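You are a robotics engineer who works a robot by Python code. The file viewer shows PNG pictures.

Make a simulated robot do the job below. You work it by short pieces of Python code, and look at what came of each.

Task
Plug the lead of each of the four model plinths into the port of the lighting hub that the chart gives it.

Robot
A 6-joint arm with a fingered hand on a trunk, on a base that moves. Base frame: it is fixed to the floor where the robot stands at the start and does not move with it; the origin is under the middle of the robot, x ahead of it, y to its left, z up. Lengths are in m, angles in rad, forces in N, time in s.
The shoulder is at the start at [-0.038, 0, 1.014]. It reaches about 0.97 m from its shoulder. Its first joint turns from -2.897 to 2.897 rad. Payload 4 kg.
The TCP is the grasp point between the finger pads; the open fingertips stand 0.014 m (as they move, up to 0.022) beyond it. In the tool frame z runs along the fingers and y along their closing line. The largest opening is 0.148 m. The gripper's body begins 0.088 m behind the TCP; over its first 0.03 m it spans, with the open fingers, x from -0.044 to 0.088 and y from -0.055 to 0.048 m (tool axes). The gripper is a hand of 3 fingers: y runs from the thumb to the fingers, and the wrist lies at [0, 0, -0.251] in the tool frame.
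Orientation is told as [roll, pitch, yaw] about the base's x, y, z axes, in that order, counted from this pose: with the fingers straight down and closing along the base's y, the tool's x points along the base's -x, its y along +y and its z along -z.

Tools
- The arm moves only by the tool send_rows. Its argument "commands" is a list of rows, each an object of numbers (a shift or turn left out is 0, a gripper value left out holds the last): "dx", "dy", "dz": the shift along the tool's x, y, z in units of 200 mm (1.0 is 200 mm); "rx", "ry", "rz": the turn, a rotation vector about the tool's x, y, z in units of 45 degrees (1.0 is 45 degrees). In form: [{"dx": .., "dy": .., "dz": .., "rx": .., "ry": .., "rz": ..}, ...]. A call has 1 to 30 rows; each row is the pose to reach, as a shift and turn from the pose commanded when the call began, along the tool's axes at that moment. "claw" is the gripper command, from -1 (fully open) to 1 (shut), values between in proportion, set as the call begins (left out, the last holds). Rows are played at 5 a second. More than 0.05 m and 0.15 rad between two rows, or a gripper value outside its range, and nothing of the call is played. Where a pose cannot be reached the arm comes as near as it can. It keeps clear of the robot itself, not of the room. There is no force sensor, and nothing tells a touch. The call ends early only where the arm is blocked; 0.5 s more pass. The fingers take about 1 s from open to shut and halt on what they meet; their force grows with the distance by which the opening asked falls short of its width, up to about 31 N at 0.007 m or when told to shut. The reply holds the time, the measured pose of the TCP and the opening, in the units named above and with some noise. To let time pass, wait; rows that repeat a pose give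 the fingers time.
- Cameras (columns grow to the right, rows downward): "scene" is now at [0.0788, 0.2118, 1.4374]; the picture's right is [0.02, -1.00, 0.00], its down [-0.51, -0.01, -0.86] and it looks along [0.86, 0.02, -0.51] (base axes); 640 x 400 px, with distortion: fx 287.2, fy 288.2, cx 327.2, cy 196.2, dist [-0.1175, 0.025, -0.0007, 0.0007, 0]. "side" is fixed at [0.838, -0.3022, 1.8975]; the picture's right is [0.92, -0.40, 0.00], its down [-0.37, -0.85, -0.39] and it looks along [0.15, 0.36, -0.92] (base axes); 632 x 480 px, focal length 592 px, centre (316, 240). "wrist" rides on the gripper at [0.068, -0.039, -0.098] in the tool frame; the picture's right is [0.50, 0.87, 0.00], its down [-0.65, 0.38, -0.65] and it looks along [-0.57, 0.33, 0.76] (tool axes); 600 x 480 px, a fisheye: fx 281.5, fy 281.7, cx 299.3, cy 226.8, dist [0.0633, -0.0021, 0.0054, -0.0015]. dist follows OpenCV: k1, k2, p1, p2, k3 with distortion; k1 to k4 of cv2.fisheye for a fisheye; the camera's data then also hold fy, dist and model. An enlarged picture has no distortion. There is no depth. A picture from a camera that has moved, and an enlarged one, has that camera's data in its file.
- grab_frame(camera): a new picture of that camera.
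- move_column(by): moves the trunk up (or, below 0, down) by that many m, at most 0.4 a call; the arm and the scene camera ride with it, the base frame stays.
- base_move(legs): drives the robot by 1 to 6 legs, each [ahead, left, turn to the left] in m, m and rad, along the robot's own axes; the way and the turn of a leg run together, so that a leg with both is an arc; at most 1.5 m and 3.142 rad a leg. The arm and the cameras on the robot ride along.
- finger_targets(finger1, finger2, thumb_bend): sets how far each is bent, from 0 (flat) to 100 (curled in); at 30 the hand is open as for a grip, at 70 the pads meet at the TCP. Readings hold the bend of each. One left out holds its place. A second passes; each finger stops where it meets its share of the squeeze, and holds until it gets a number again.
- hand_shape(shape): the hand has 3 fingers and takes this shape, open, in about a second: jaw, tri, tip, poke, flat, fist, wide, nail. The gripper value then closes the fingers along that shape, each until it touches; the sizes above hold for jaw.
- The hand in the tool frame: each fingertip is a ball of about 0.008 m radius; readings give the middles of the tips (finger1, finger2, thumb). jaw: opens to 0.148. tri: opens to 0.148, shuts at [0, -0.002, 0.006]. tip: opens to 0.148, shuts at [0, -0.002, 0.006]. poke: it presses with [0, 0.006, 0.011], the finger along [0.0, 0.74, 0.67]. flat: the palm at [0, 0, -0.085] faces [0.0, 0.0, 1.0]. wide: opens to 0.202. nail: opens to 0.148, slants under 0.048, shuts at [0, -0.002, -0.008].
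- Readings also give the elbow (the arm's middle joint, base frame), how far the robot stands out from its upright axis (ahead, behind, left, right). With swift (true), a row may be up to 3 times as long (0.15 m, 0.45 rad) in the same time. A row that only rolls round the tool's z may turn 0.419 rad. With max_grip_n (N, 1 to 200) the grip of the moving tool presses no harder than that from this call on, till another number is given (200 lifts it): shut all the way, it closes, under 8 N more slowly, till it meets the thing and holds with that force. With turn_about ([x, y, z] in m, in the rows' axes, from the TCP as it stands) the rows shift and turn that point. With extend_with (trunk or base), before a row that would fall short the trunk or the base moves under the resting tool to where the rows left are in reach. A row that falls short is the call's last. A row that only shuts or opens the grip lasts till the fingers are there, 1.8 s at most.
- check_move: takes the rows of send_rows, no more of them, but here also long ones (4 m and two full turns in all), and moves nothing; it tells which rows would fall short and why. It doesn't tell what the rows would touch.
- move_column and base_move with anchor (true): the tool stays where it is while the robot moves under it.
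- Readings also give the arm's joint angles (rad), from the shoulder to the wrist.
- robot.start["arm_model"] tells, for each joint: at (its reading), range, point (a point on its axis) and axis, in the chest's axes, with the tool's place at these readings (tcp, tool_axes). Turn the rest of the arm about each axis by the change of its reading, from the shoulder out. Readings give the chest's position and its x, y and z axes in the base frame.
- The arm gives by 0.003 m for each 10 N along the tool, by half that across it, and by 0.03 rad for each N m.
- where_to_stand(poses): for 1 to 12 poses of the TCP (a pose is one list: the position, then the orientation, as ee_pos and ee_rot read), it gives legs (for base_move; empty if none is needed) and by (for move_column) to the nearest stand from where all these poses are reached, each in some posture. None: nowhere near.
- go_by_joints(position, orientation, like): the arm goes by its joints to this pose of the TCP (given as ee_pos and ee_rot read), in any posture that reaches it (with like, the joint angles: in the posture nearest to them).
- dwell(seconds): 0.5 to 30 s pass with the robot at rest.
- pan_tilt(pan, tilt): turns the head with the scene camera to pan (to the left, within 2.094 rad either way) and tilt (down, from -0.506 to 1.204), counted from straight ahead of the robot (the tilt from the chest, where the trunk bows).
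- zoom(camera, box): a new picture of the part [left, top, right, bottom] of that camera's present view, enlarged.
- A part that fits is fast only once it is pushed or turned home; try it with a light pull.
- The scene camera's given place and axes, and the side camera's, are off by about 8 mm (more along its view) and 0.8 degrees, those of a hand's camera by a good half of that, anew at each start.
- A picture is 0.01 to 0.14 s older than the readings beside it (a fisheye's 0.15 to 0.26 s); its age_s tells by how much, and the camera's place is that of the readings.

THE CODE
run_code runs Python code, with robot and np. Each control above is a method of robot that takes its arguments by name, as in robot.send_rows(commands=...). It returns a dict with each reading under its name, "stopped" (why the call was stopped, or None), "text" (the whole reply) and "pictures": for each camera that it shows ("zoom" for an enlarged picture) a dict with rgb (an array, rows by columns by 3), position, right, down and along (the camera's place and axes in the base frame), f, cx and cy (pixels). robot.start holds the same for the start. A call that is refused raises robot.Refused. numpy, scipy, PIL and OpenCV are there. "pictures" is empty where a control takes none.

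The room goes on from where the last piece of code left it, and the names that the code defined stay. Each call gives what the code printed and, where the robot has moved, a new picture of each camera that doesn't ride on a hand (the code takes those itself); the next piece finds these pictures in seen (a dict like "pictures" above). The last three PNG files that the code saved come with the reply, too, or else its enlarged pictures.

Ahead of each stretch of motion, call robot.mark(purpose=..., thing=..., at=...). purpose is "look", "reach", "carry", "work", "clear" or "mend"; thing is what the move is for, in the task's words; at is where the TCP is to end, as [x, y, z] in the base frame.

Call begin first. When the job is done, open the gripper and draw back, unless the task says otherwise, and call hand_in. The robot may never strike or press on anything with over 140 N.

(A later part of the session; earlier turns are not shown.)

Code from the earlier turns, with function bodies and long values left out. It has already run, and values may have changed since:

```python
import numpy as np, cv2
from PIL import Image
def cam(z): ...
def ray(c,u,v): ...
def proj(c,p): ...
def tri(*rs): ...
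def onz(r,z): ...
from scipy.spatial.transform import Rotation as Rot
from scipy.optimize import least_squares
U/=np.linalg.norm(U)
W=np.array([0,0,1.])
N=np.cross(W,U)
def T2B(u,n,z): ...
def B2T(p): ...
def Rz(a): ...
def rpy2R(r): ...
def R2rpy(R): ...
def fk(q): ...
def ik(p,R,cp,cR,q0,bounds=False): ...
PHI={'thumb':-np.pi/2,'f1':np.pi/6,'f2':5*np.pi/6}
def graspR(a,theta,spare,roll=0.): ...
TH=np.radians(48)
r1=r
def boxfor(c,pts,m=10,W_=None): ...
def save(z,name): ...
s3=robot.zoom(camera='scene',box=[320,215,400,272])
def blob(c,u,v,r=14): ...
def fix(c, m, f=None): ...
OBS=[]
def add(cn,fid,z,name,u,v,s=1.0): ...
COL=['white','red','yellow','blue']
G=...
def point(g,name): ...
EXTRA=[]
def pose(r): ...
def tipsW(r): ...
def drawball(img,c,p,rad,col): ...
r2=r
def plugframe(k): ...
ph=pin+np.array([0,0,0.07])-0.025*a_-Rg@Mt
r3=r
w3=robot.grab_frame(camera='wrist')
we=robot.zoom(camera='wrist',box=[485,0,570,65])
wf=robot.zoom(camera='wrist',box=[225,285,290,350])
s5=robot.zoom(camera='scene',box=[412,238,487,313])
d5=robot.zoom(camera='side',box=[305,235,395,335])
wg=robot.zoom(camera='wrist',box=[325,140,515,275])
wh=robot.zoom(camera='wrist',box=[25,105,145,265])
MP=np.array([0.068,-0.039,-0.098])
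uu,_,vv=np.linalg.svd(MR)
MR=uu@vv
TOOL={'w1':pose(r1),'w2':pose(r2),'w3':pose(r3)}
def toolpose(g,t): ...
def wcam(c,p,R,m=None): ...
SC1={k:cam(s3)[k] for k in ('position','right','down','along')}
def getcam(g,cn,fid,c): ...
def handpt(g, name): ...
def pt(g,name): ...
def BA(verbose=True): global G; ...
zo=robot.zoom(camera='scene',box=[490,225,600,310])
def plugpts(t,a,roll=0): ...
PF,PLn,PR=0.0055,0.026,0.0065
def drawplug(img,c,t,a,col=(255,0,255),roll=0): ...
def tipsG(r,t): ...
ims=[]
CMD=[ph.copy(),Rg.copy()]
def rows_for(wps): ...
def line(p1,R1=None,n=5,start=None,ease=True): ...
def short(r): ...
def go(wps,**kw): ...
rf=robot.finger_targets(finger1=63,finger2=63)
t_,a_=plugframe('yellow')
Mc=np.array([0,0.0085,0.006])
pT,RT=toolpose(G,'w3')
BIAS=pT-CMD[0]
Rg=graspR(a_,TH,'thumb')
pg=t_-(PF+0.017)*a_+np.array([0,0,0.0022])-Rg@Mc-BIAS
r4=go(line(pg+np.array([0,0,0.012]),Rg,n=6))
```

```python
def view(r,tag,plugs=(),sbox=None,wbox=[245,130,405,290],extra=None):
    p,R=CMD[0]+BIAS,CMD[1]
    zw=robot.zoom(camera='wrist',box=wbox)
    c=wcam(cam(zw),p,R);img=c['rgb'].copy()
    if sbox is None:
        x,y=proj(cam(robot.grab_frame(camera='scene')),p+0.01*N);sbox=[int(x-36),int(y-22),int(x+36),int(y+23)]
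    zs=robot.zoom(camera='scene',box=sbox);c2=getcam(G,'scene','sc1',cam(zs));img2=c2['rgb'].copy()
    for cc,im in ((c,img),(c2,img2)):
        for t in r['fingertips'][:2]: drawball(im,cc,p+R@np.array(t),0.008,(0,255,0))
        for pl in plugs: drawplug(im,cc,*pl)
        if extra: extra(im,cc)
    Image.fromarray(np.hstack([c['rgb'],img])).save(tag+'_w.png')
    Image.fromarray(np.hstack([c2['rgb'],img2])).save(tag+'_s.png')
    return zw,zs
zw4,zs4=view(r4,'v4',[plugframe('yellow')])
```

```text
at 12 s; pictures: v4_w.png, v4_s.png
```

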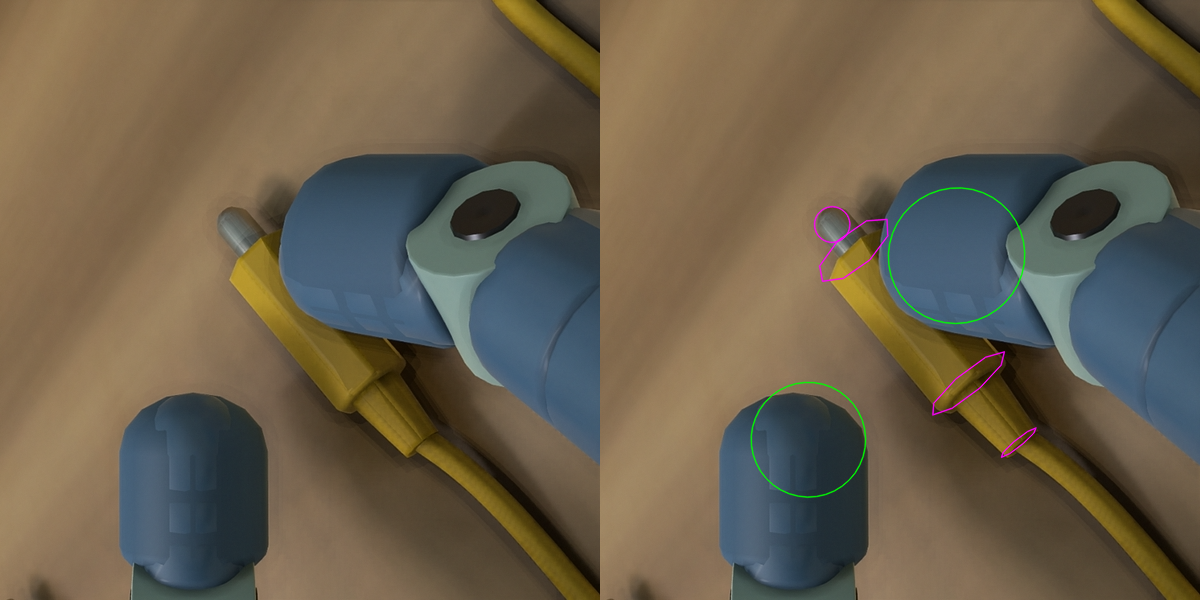

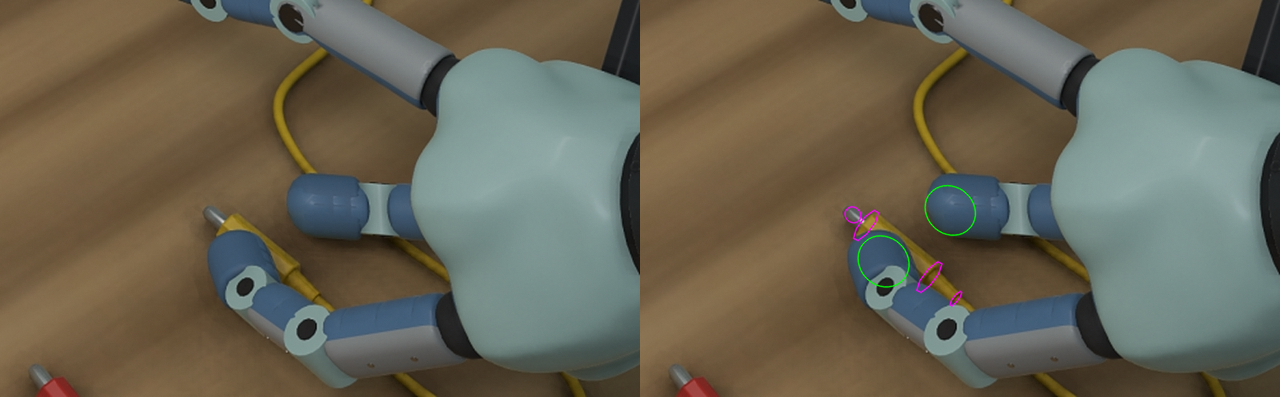

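```python
TOOL['w4']=pose(r4)
def addports(z,cn,fid,which=range(6)):
    c=getcam(G,cn,fid,cam(z));h_,w_=c['rgb'].shape[:2]
    for i in which:
        P=point(G,f'p{i+1}');x=proj(c,P);rr=max(np.linalg.norm(proj(c,P+0.0035*W)-x),np.linalg.norm(proj(c,P+0.0035*U)-x))
        rr=int(rr*1.6+3)
        if not(rr+5<x[0]<w_-rr-5 and rr+5<x[1]<h_-rr-5): continue
        try: b_=blob(c,*x,r=rr)
        except Exception as e: continue
        print('port',i+1,np.round(x,1),np.round(b_,1));add(cn,fid,z,f'p{i+1}',*b_,0.6)
cfull=wcam(cam(w3),*TOOL['w4'])
bx=boxfor(cfull,[point(G,f'p{i+1}') for i in range(6)],12);print(bx)
zp=robot.zoom(camera='wrist',box=bx);save(zp,'zp.png')
addports(zp,'wrist','w4')
add('wrist','w4',zw4,'yellow_t',235,224,2);add('wrist','w4',zw4,'yellow_b',425,443,2)
G['d63']=np.array([0.036,-0.012,0.0105]);G['m63']=np.array([0.05,-0.044,0.011])
add('wrist','w4',zw4,'H:w4:f1:d63:-1',484,213,2)
add('scene','sc1',zs4,'H:w4:f2:d63:1',246,287,1.2);add('scene','sc1',zs4,'H:w4:f2:m63:1',306,329,1.2);add('scene','sc1',zs4,'H:w4:thumb:tm:-1',290,18,1.5)
zq=robot.zoom(camera='wrist',box=[240,225,500,480]);save(zq,'zq.png')
d6=robot.zoom(camera='side',box=[305,240,395,340]);save(d6,'d6.png')
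```

```text
[110, 0, 173, 137]
port 1 [295.4 541.7] [318.7 557.1]
port 2 [303.  466.4] [309.5 470.6]
port 3 [311.6 380.3] [318.2 385.6]
port 4 [321.6 280.8] [328.2 287.8]
port 5 [333.3 164.5] [339.8 173.5]
at 12 s; pictures: zp.png, zq.png, d6.png
```

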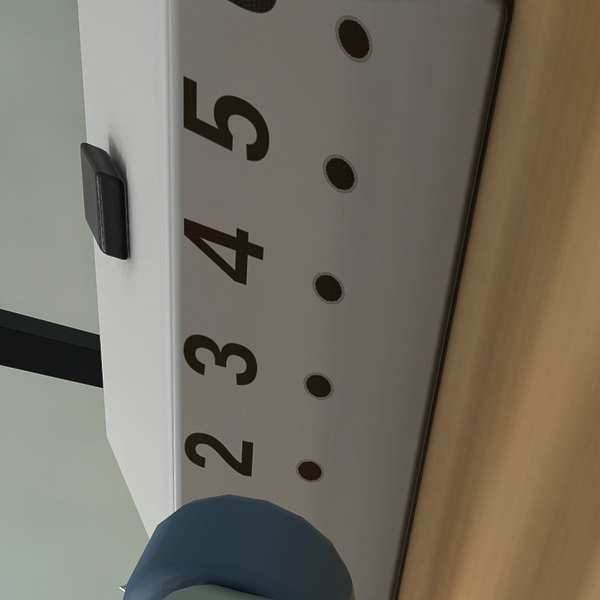

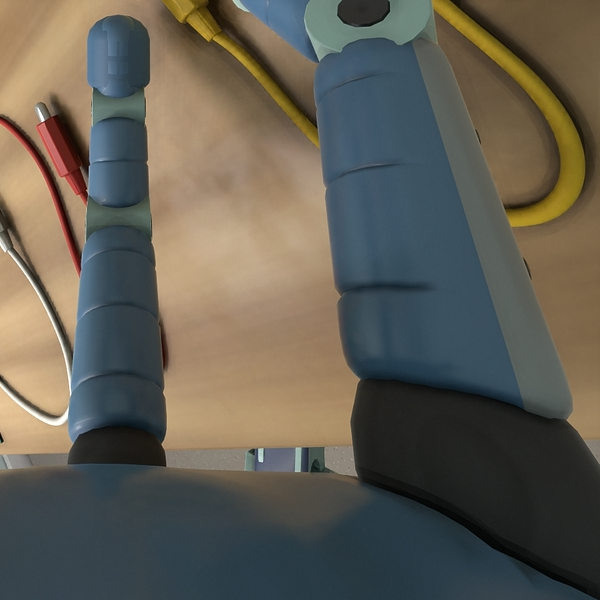

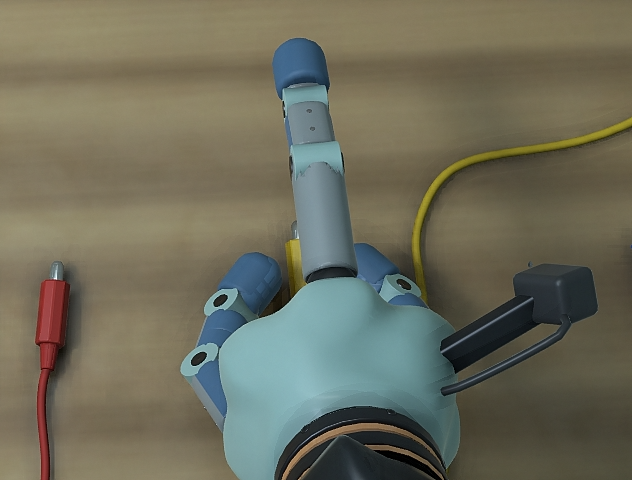

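```python
OBS[:]=[o for o in OBS if not(o[1]=='w4' and o[3]=='p1')]
add('wrist','w4',zp,'p6',*blob(cam(zp),353,39,32),0.6)
for nm,px in [('f2:d63:1',(220,300)),('f2:m63:1',(199,359)),('f1:d63:-1',(404,284))]: add('side','side',d6,'H:w4:'+nm,*px,1.2)
add('wrist','w4',zq,'H:w4:f1:m63:-1',363,9,2)
add('wrist','w4',zq,'red_t',41,107,1.5)
G['fs']=np.zeros(3)
_getcam0=getcam
def getcam(g,cn,fid,c):
    d=_getcam0(g,cn,fid,c);e=g['fs'][['side','scene','wrist'].index(cn)]
    d['f']=d['f']*(1+e)
    if 'fy' in d: d['fy']=d['fy']*(1+e)
    return d
cz4={k:v for k,v in cam(zw4).items() if k!='rgb'};czq={k:v for k,v in cam(zq).items() if k!='rgb'}
def ex1(g):
    p,R=toolpose(g,'w4');er=np.array([np.cos(PHI['f2']),np.sin(PHI['f2']),0])
    c=getcam(g,'wrist','w4',cz4);c2=getcam(g,'wrist','w4',czq)
    return [(proj(c,p+R@(0.024*er+[0,0,0.002]))[0]-194)/1.5,(proj(c2,p+R@(0.05*er+[0,0,-0.044]))[0]-118.5)/1.,(proj(c2,p+R@(0.04*er+[0,0,-0.088]))[0]-117.5)/1.,*(g['fs']/0.005)]
EXTRA[:]=[ex1]
BA()
```

```text
hub [ 1.07    0.2124  0.8328 -0.3477  0.028 ] +- [0.0007 0.0013 0.0011 0.0022 0.0001]
pz [0.8049 0.0421] +- [0.0012 0.0002]
white [0.8428 0.0553 1.2604] +- [0.0007 0.0009 0.007 ]
red [0.9362 0.0201 1.0743] +- [0.0006 0.0008 0.008 ]
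yellow [ 1.0332 -0.0025  1.2539] +- [0.0006 0.0008 0.0068]
blue [ 1.1624 -0.0591  1.2411] +- [0.0008 0.0008 0.0069]
side [-0.0002 -0.0018 -0.0131 -0.0069  0.0007 -0.0014] +- [0.0029 0.0026 0.0056 0.0023 0.0025 0.0018]
scene [-0.0029 -0.0005 -0.0174 -0.0014  0.014  -0.0151] +- [0.0021 0.0017 0.0026 0.0019 0.0023 0.0018]
wrist [ 0.0009 -0.0038  0.0071  0.0034 -0.0047  0.    ] +- [0.0002 0.0007 0.0009 0.0013 0.0013 0.0015]
Fsc0 [-0.0002 -0.      0.0004  0.0003  0.0004 -0.0009] +- [0.0009 0.0009 0.0009 0.0012 0.0012 0.0013]
Fsc1 [ 0.0001  0.     -0.0006 -0.0003  0.0001  0.0004] +- [0.0009 0.0009 0.0009 0.0012 0.0012 0.0013]
td [ 0.0746 -0.0159  0.0088] +- [0.0005 0.0013 0.0007]
tm [ 0.0675 -0.0482  0.0095] +- [0.0004 0.0011 0.0007]
d60 [ 0.0424 -0.0097  0.0088] +- [0.0003 0.0014 0.0006]
m60 [ 0.0537 -0.0423  0.0101] +- [0.0003 0.0013 0.0007]
Tw1 [ 0.0011 -0.0008 -0.      0.0003  0.0002 -0.0025] +- [0.0006 0.0006 0.0007 0.0014 0.0013 0.0011]
Tw2 [ 0.0001  0.0003 -0.0001 -0.0002  0.      0.    ] +- [0.0008 0.0007 0.0007 0.0015 0.0015 0.0015]
Tw3 [-0.0009  0.0008 -0.0008 -0.0011 -0.0025  0.0048] +- [0.0005 0.0005 0.0005 0.0012 0.0011 0.001 ]
d63 [ 0.0373 -0.0085  0.0084] +- [0.0002 0.0014 0.0005]
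m63 [ 0.0503 -0.0395  0.0083] +- [0.0003 0.0013 0.0007]
fs [-0.0038  0.0031  0.0017] +- [0.0043 0.0033 0.0018]
Tw4 [-0.0003 -0.0002  0.0007  0.0015 -0.0005 -0.0027] +- [0.0005 0.0006 0.0006 0.0013 0.0012 0.0011]
rms 0.658593898621471 worst [('sc1', 'H:w4:thumb:tm:-1', array([ 2.6, -1.6])), ('w4', 'red_t', array([-0.5,  2.1])), ('sc0', 'red_t', array([-1.2, -1.9])), ('side', 'H:w3:f1:d60:-1', array([ 0.6, -1.5])), ('w1', 'blue_t', array([-0.3, -1.4]))]
at 12 s; pictures: none, as the robot has not moved
```

```python
pT,RT=toolpose(G,'w4');BIAS=pT-CMD[0];print('bias',BIAS)
t_,a_=plugframe('yellow')
pg=t_-(PF+0.017)*a_+np.array([0,0,0.0025])-Rg@Mc-BIAS
print(pg-CMD[0])
r5=go(line(pg,Rg,n=4))
def wcam(c,p,R,m=None):
    d=dict(c);d['position']=p+R@MP;d['right'],d['down'],d['along']=(R@MR).T
    return fix(d,G['wrist'] if m is None else m)
zw5,zs5=view(r5,'v5',[plugframe('yellow')])
```

```text
bias [ 0.0007  0.     -0.0006]
[ 0.0002  0.0002 -0.0156]
t 13.1 stop None ee-cmd [-0.     -0.0008 -0.0002] rot [0.0005 0.004  0.0017] bend [63.0, 63.0, 32.0] tips [[0.0187, 0.0087, 0.0063], [-0.0179, 0.0087, 0.0061]] q [0.379, 0.607, 0.0, 1.759, 1.536, 0.74, 0.853]
at 13 s; pictures: scene, side, v5_w.png, v5_s.png
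```

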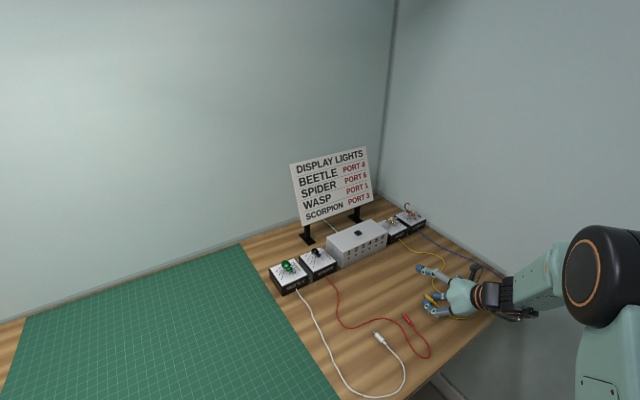

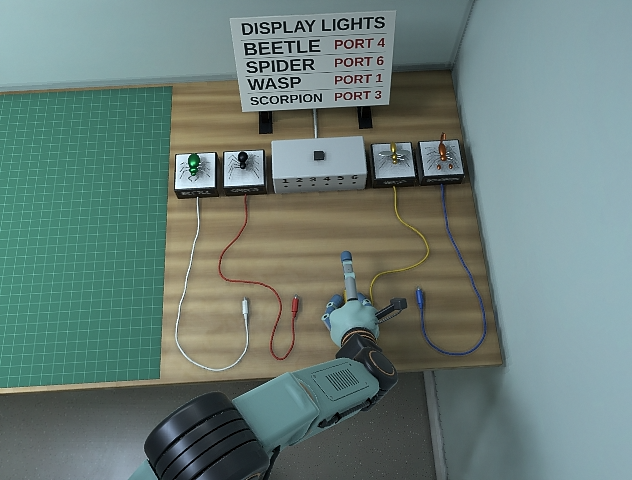

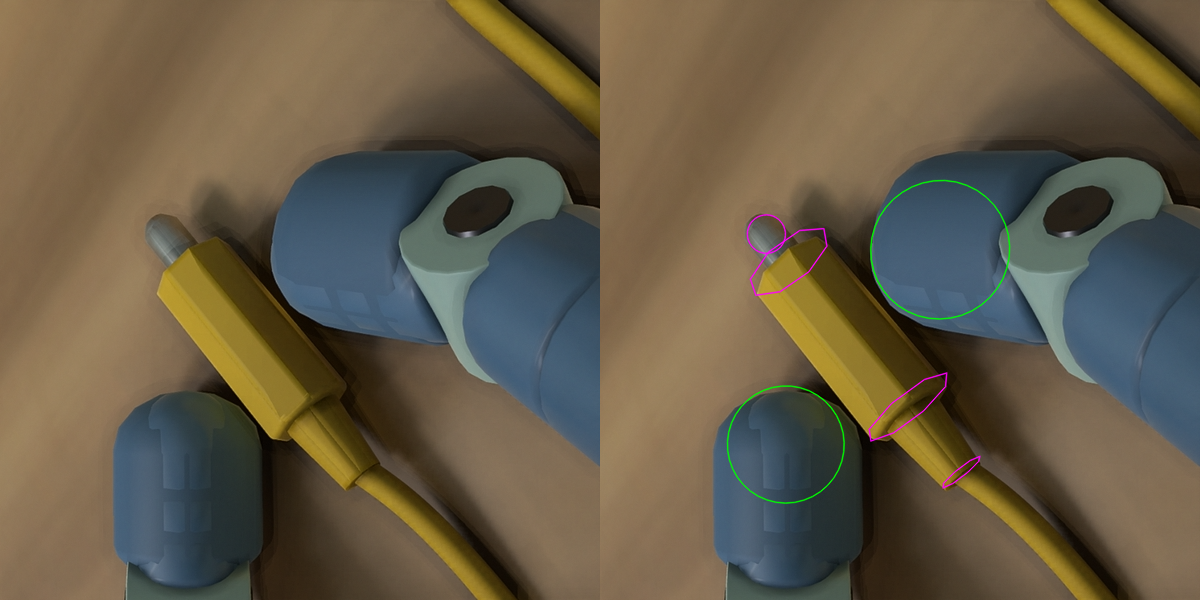

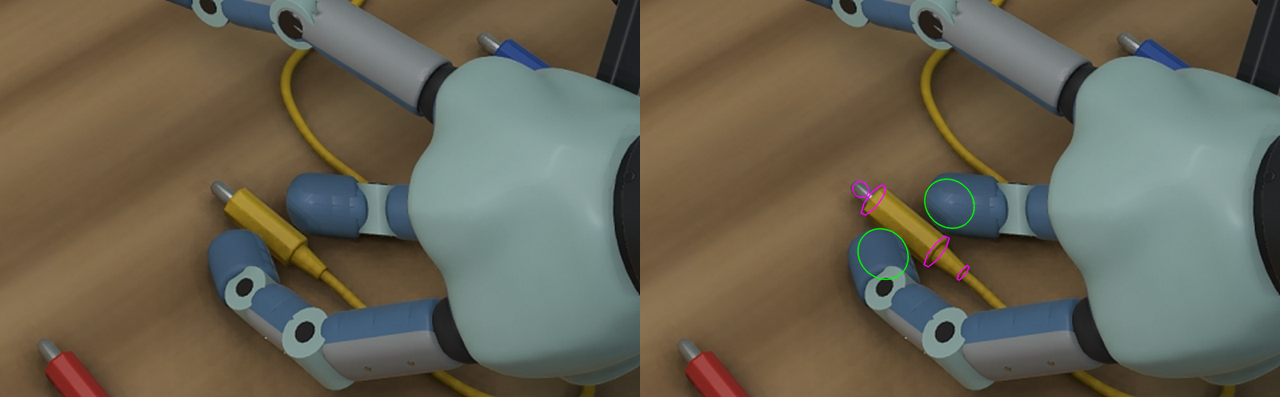

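```python
r6=robot.finger_targets(finger1=70,finger2=70);short(r6);print(r6['text'])
zw6,zs6=view(r6,'v6',[plugframe('yellow')])
```

```text
t 14.0 stop None ee-cmd [ 0.0005 -0.0009  0.0028] rot [0.0005 0.004  0.0017] bend [66.0, 65.0, 32.0] tips [[0.0119, 0.0081, 0.0089], [-0.0133, 0.008, 0.0084]] q [0.379, 0.606, 0.0, 1.759, 1.538, 0.742, 0.853]
t: 14.0
ee_pos: [1.0264, -0.0236, 0.8212]
ee_rot: [-0.837, -0.004, 2.827]
width: 0.0757
shape: fingers
bend: [66.0, 65.0, 32.0]
fingertips: [[0.0119, 0.0081, 0.0089], [-0.0133, 0.008, 0.0084], [0.0001, -0.0819, 0.0055]]
joint angles: [0.379, 0.606, 0.0, 1.759, 1.538, 0.742, 0.853]
elbow: [0.7467, -0.2368, 1.251]
trunk travel left (down, up): [-0.164, 0.153]
robot x, y, heading: [0.5004, -0.3001, 0.616]
stands out: [0.654, 0.315, 0.333, 0.26]
chest position: [0.442, -0.342, 1.0199]
chest axes: [[0.7991, 0.5701, -0.1909], [-0.5808, 0.814, 0.0], [0.1554, 0.1109, 0.9816]]
head pan, tilt: [0.017, 0.536]
at 14 s; pictures: scene, side, v6_w.png, v6_s.png
```

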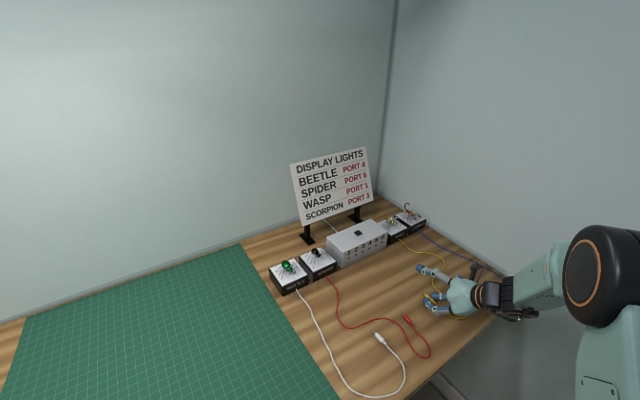

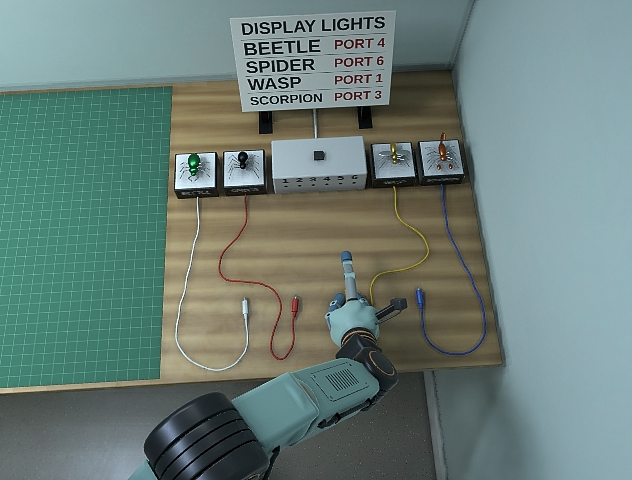

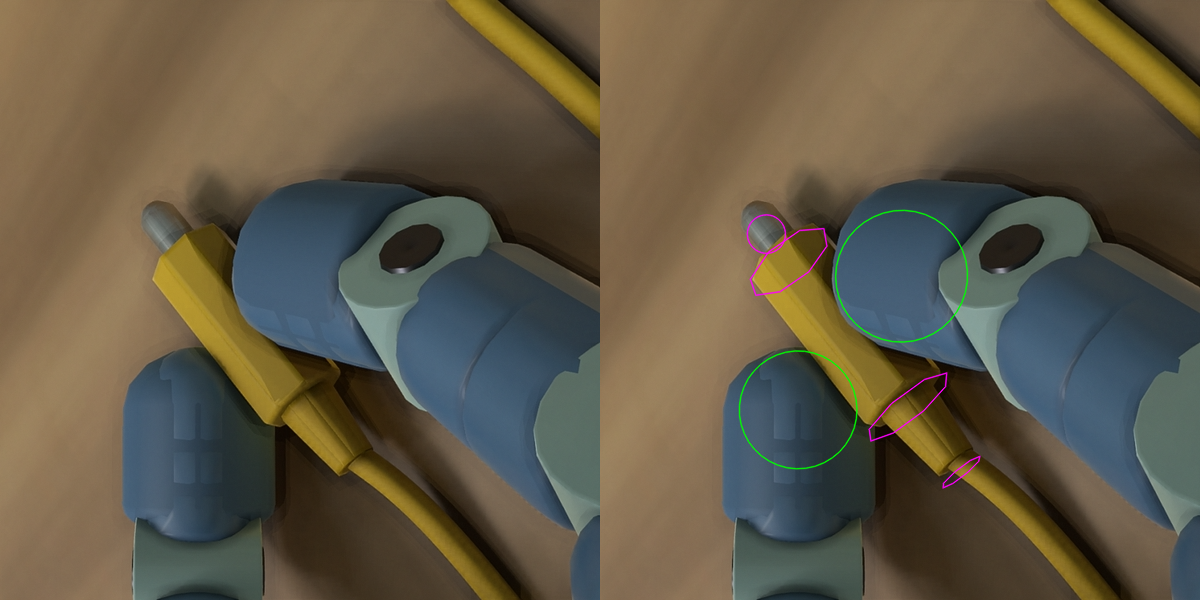

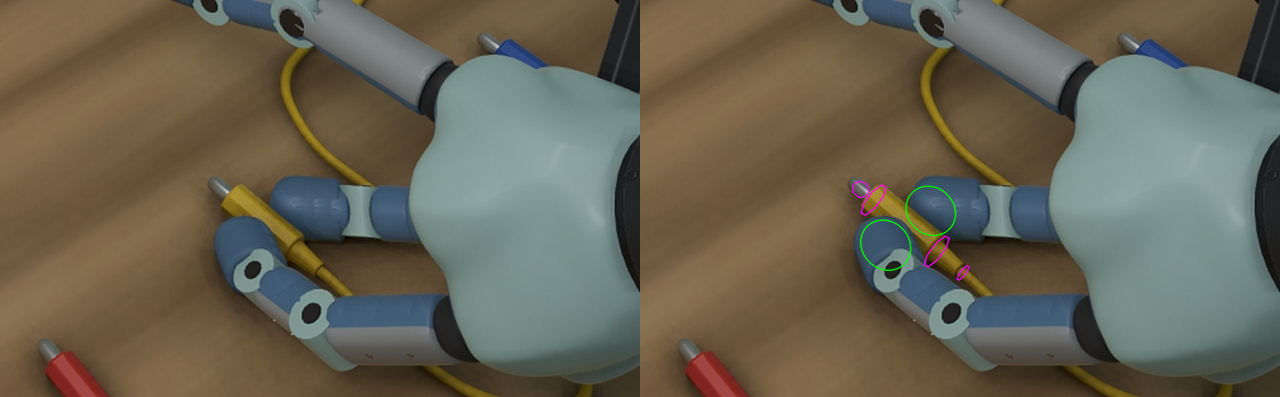

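```python
def hubframe():
    h=G['hub'];u=np.array([np.cos(h[3]),np.sin(h[3]),0]);return u,np.cross(W,u)
UH,NH=hubframe()
def fkpose(r):
    a,b,_=fk(r['joint angles']);cp=np.array(r['chest position']);cR=np.array(r['chest axes']).T
    return cp+cR@a,cR@b
for rr in (r4,r5,r6): print(fkpose(rr)[0],rr['ee_pos'])
P1=point(G,'p1')
robot.mark(purpose='carry',thing='plug of the wasp lead (yellow) to port 1',at=[float(x) for x in P1-0.02*NH+[0,0,0.01]])
pA=CMD[0]+np.array([0,0,0.012])
w_=line(pA,n=2,ease=False)
w_+=line(pA+np.array([0,0,0.03])+0.02*NH-0.008*UH,n=3,start=w_[-1])
r7=go(w_)
tY,aY=plugframe('yellow');tY=tY+0.0017*aY
inh_t=Rg.T@(tY-(pg+BIAS));inh_a=Rg.T@aY;print(inh_t,inh_a)
def held(): return CMD[0]+BIAS+CMD[1]@inh_t,CMD[1]@inh_a
zw7,zs7=view(r7,'v7',[held()])
```

```text
[ 1.025  -0.0219  0.8323] [1.0267, -0.0227, 0.8326]
[ 1.026  -0.0232  0.8195] [1.0259, -0.0235, 0.8182]
[ 1.026  -0.0228  0.8207] [1.0264, -0.0236, 0.8212]
t 15.4 stop None ee-cmd [0.     0.0015 0.0002] rot [-0.0007  0.0034 -0.0023] bend [66.0, 65.0, 32.0] tips [[0.0087, 0.0106, 0.0096], [-0.0099, 0.0113, 0.0088]] q [0.34, 0.531, 0.0, 1.745, 1.459, 0.717, 0.991]
[ 0.     -0.0058  0.0257] [ 0.0006 -0.6691  0.7431]
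at 15 s; pictures: scene, side, v7_w.png, v7_s.png
```

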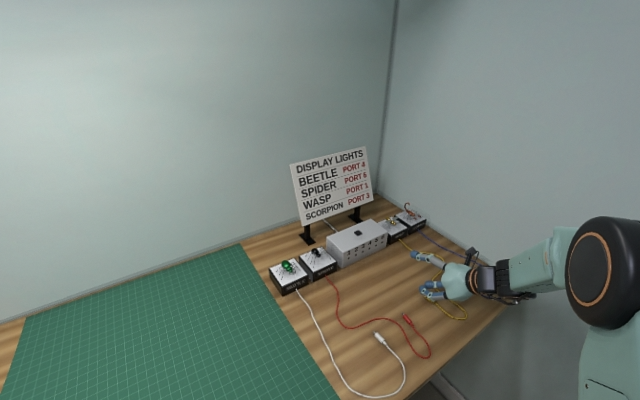

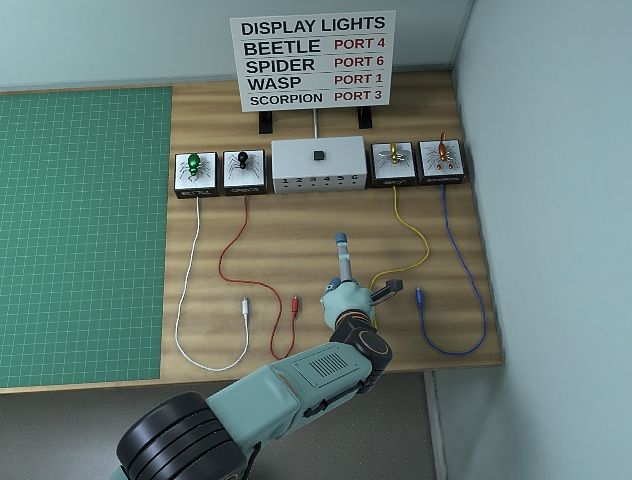

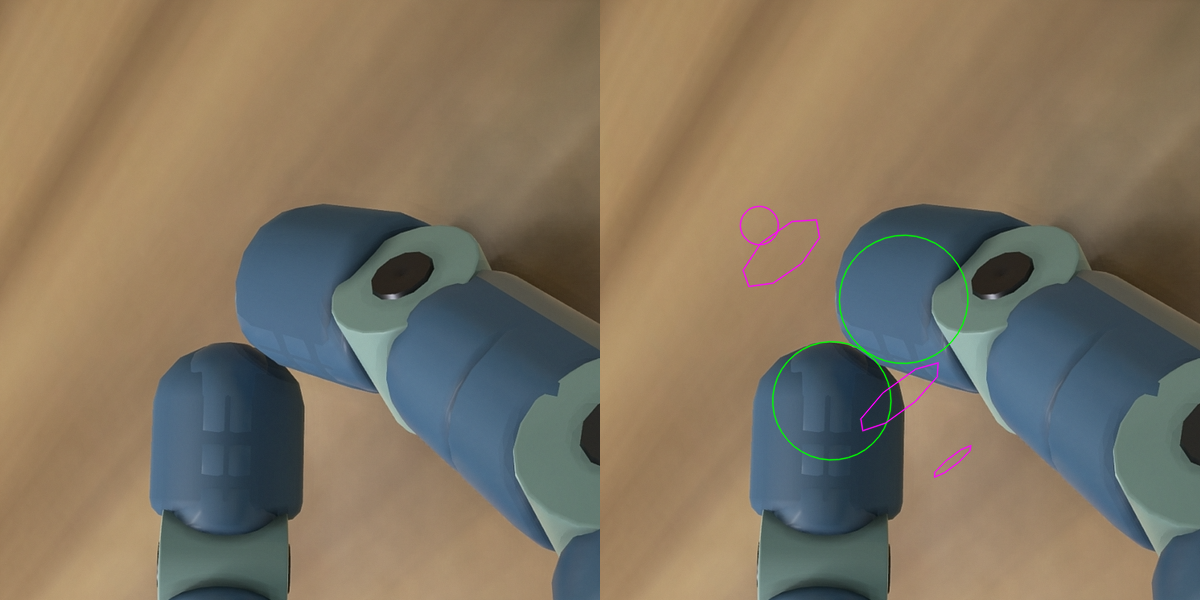

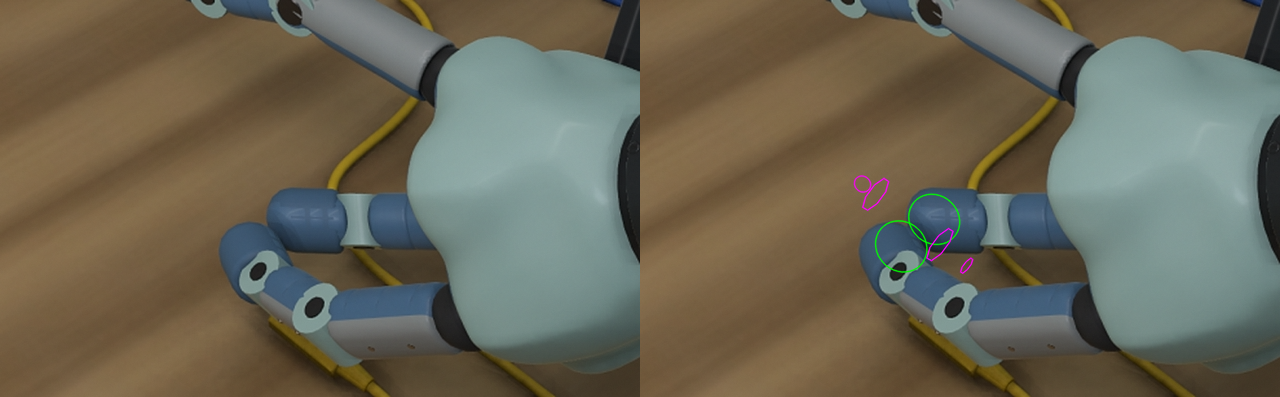

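```python
w7=robot.grab_frame(camera='wrist');save(w7,'w7.png')
c=wcam(cam(w7),CMD[0]+BIAS,CMD[1]);t_,a_=plugframe('yellow')
print(proj(c,t_),proj(c,t_-0.042*a_))
z=robot.zoom(camera='scene',box=[410,275,462,312]);c2=getcam(G,'scene','sc1',cam(z));img=c2['rgb'].copy();drawplug(img,c2,t_+0.0017*a_,a_)
Image.fromarray(np.hstack([c2['rgb'],img])).save('o.png')
a=cv2.resize(cam(zw6)['rgb'][140:500,100:460],None,fx=2.2,fy=2.2,interpolation=cv2.INTER_CUBIC)
b=cv2.resize(cam(zs6)['rgb'][150:330,190:370],(a.shape[1],a.shape[0]),interpolation=cv2.INTER_CUBIC)
Image.fromarray(np.hstack([a,b])).save('o2.png')
print(r7['text'])
```

```text
[366.7305 201.2175] [417.2739 258.3172]
t: 15.4
ee_pos: [1.0252, 0.0003, 0.8606]
ee_rot: [-0.836, -0.003, 2.823]
width: 0.0777
shape: fingers
bend: [66.0, 65.0, 32.0]
fingertips: [[0.0087, 0.0106, 0.0096], [-0.0099, 0.0113, 0.0088], [0.0001, -0.0819, 0.0055]]
joint angles: [0.34, 0.531, 0.0, 1.745, 1.459, 0.717, 0.991]
elbow: [0.7248, -0.2306, 1.2706]
joints allow a turn about the tool's z of: [1.92, -4.014]
trunk travel left (down, up): [-0.164, 0.153]
robot x, y, heading: [0.5004, -0.3001, 0.616]
stands out: [0.665, 0.314, 0.333, 0.26]
chest position: [0.4423, -0.3418, 1.0199]
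chest axes: [[0.799, 0.57, -0.1913], [-0.5808, 0.8141, -0.0001], [0.1557, 0.1111, 0.9815]]
head pan, tilt: [0.017, 0.536]
at 15 s; pictures: w7.png, o.png, o2.png
```

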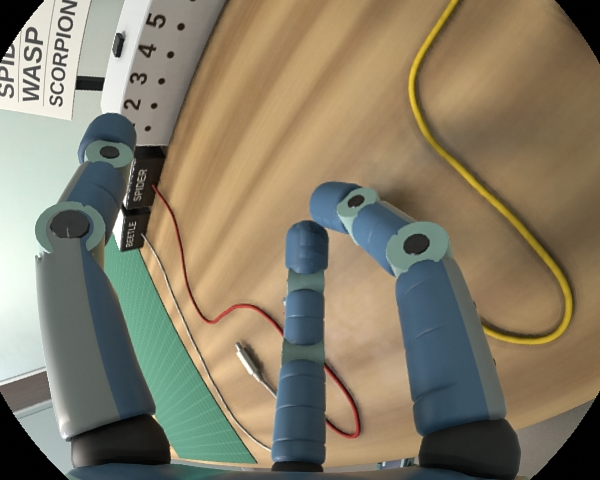

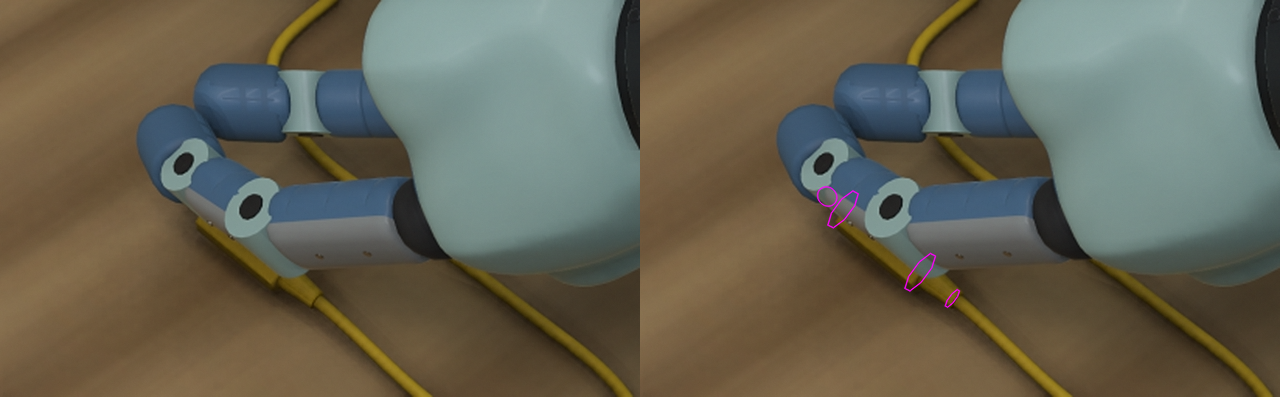

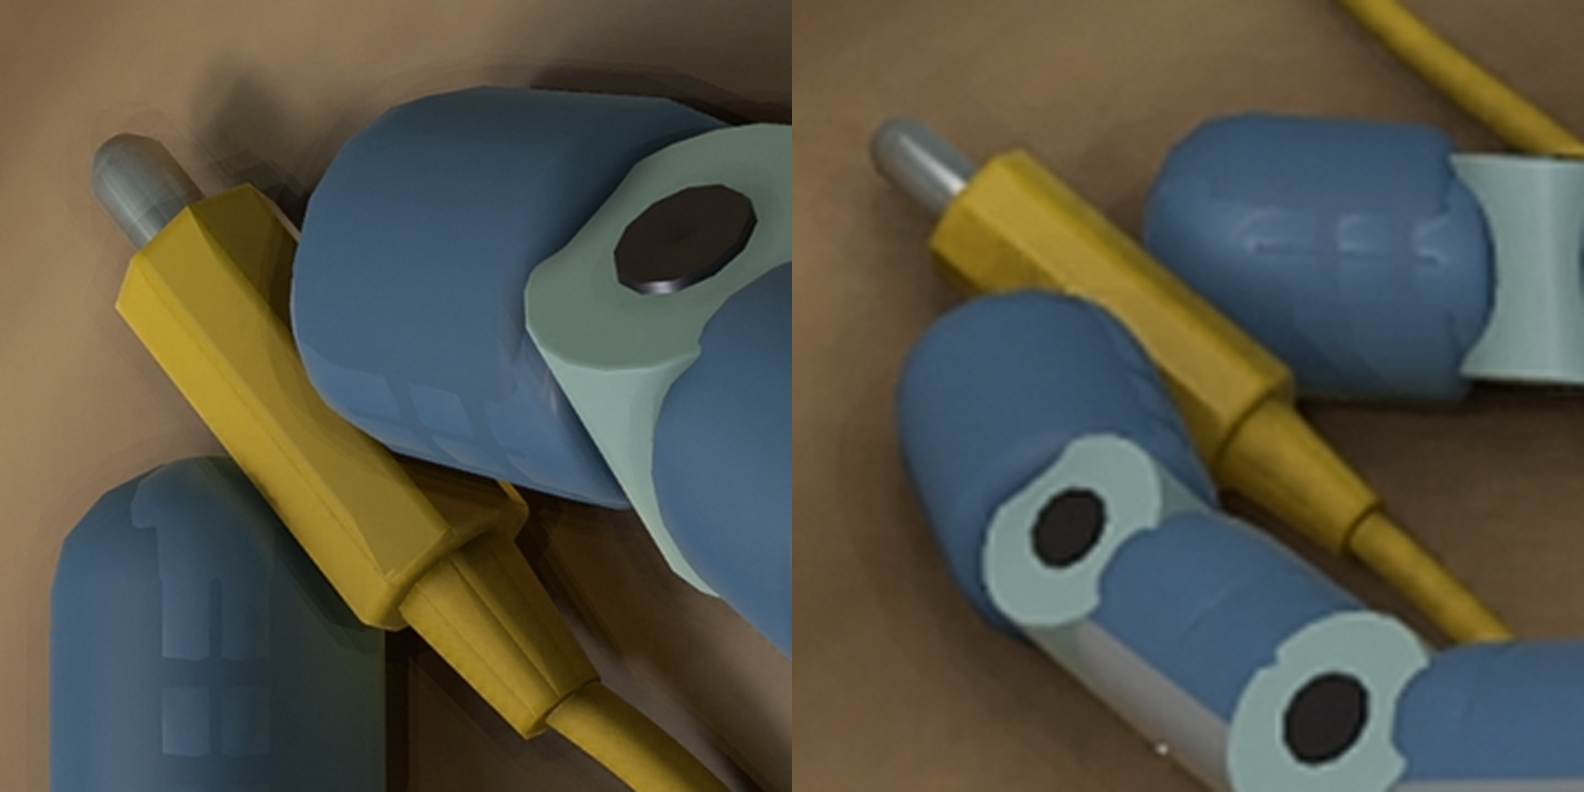

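```python
def crop(z,cx,cy,r=70,s=4.5):
    M=np.array([[s,0,r*s-cx*s],[0,s,r*s-cy*s]],float)
    im=cv2.warpAffine(cam(z)['rgb'],M,(int(2*r*s),int(2*r*s)),flags=cv2.INTER_CUBIC)
    return np.clip(255*(im/255.)**0.6*1.1,0,255).astype(np.uint8)
Image.fromarray(np.hstack([crop(zs4,246+30,287-35,75,4),crop(zs5,244+30,288-35,75,4),crop(zs6,252+30,269-25,75,4)])).save('o.png')
Image.fromarray(np.hstack([crop(zw4,484-170,213+130,230,1.3),crop(zw5,478-170,211+130,230,1.3),crop(zw6,300,340,230,1.3)])).save('o2.png')
```

```text
at 15 s; pictures: o.png, o2.png
```

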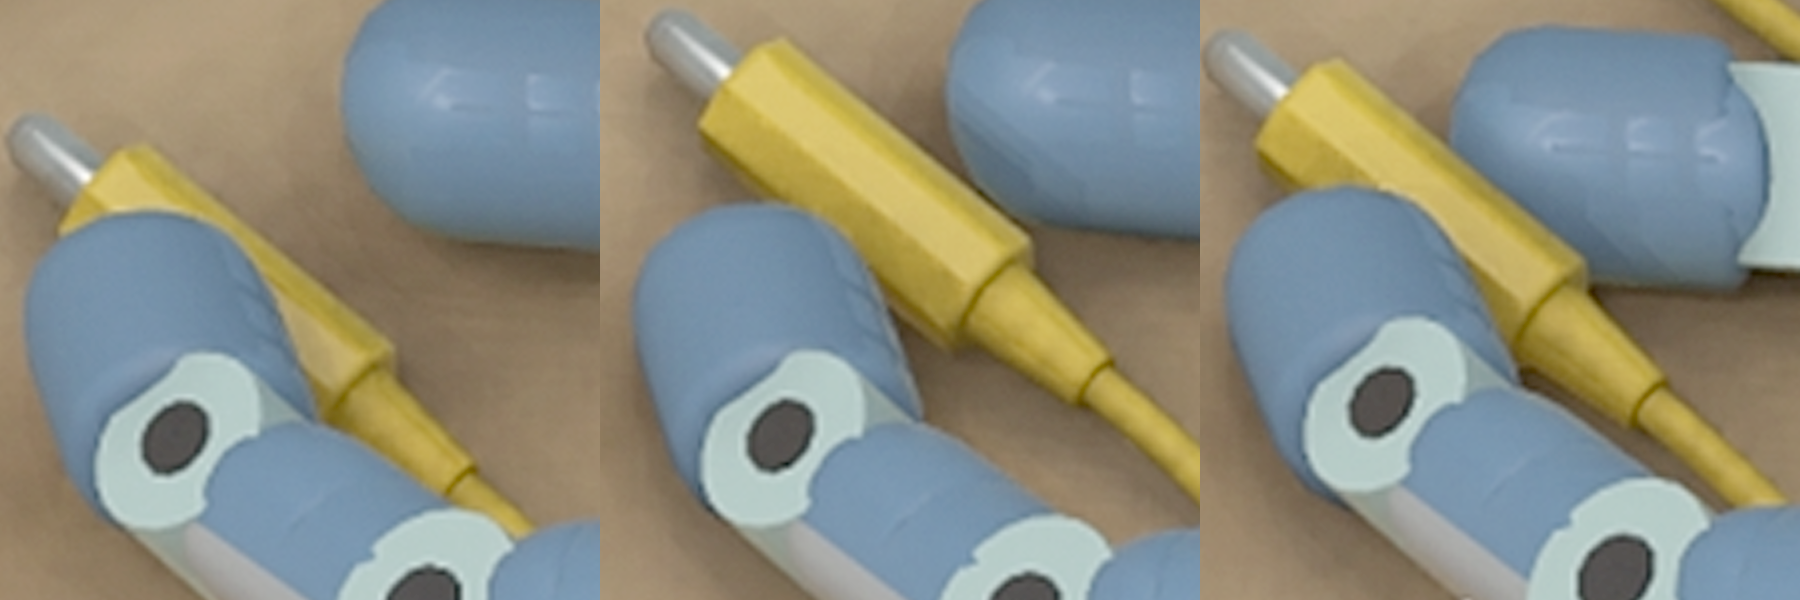

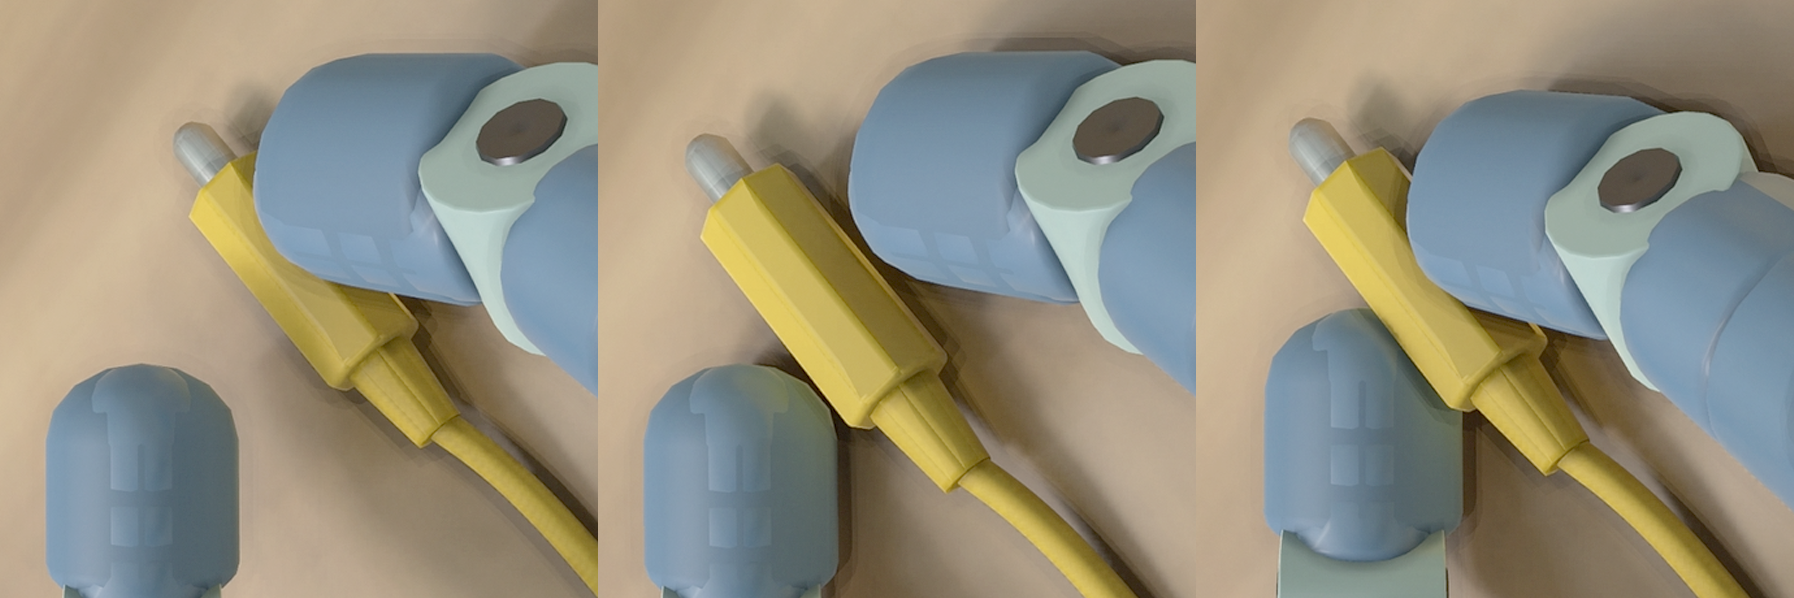

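```python
G['yellow']=G['yellow']+np.r_[0.0015*a_[:2],0]
t_,a_=plugframe('yellow')
pg2=pg+0.0008*a_+np.array([0,0,0.0011])
robot.mark(purpose='mend',thing='plug of the wasp lead (yellow)',at=[float(x) for x in pg2])
rf=robot.finger_targets(finger1=63,finger2=63);short(rf)
w_=line(pg2+np.array([0,0,0.014]),n=3)
w_+=line(pg2,n=3,start=w_[-1])
r8=go(w_,max_grip_n=6)
zw8,zs8=view(r8,'v8',[plugframe('yellow')])
```

```text
t 16.3 stop None ee-cmd [0.0001 0.0012 0.0002] rot [-0.0007  0.0034 -0.0013] bend [63.0, 63.0, 32.0] tips [[0.0176, 0.0116, 0.006], [-0.0181, 0.0116, 0.0066]] q [0.34, 0.532, 0.0, 1.745, 1.461, 0.719, 0.99]
t 17.8 stop None ee-cmd [0.0004 0.0002 0.0006] rot [-0.0007  0.0034 -0.0013] bend [63.0, 63.0, 32.0] tips [[0.0181, 0.0109, 0.0063], [-0.0175, 0.0096, 0.0066]] q [0.375, 0.606, 0.0, 1.758, 1.534, 0.74, 0.859]
at 18 s; pictures: scene, side, v8_w.png, v8_s.png
```

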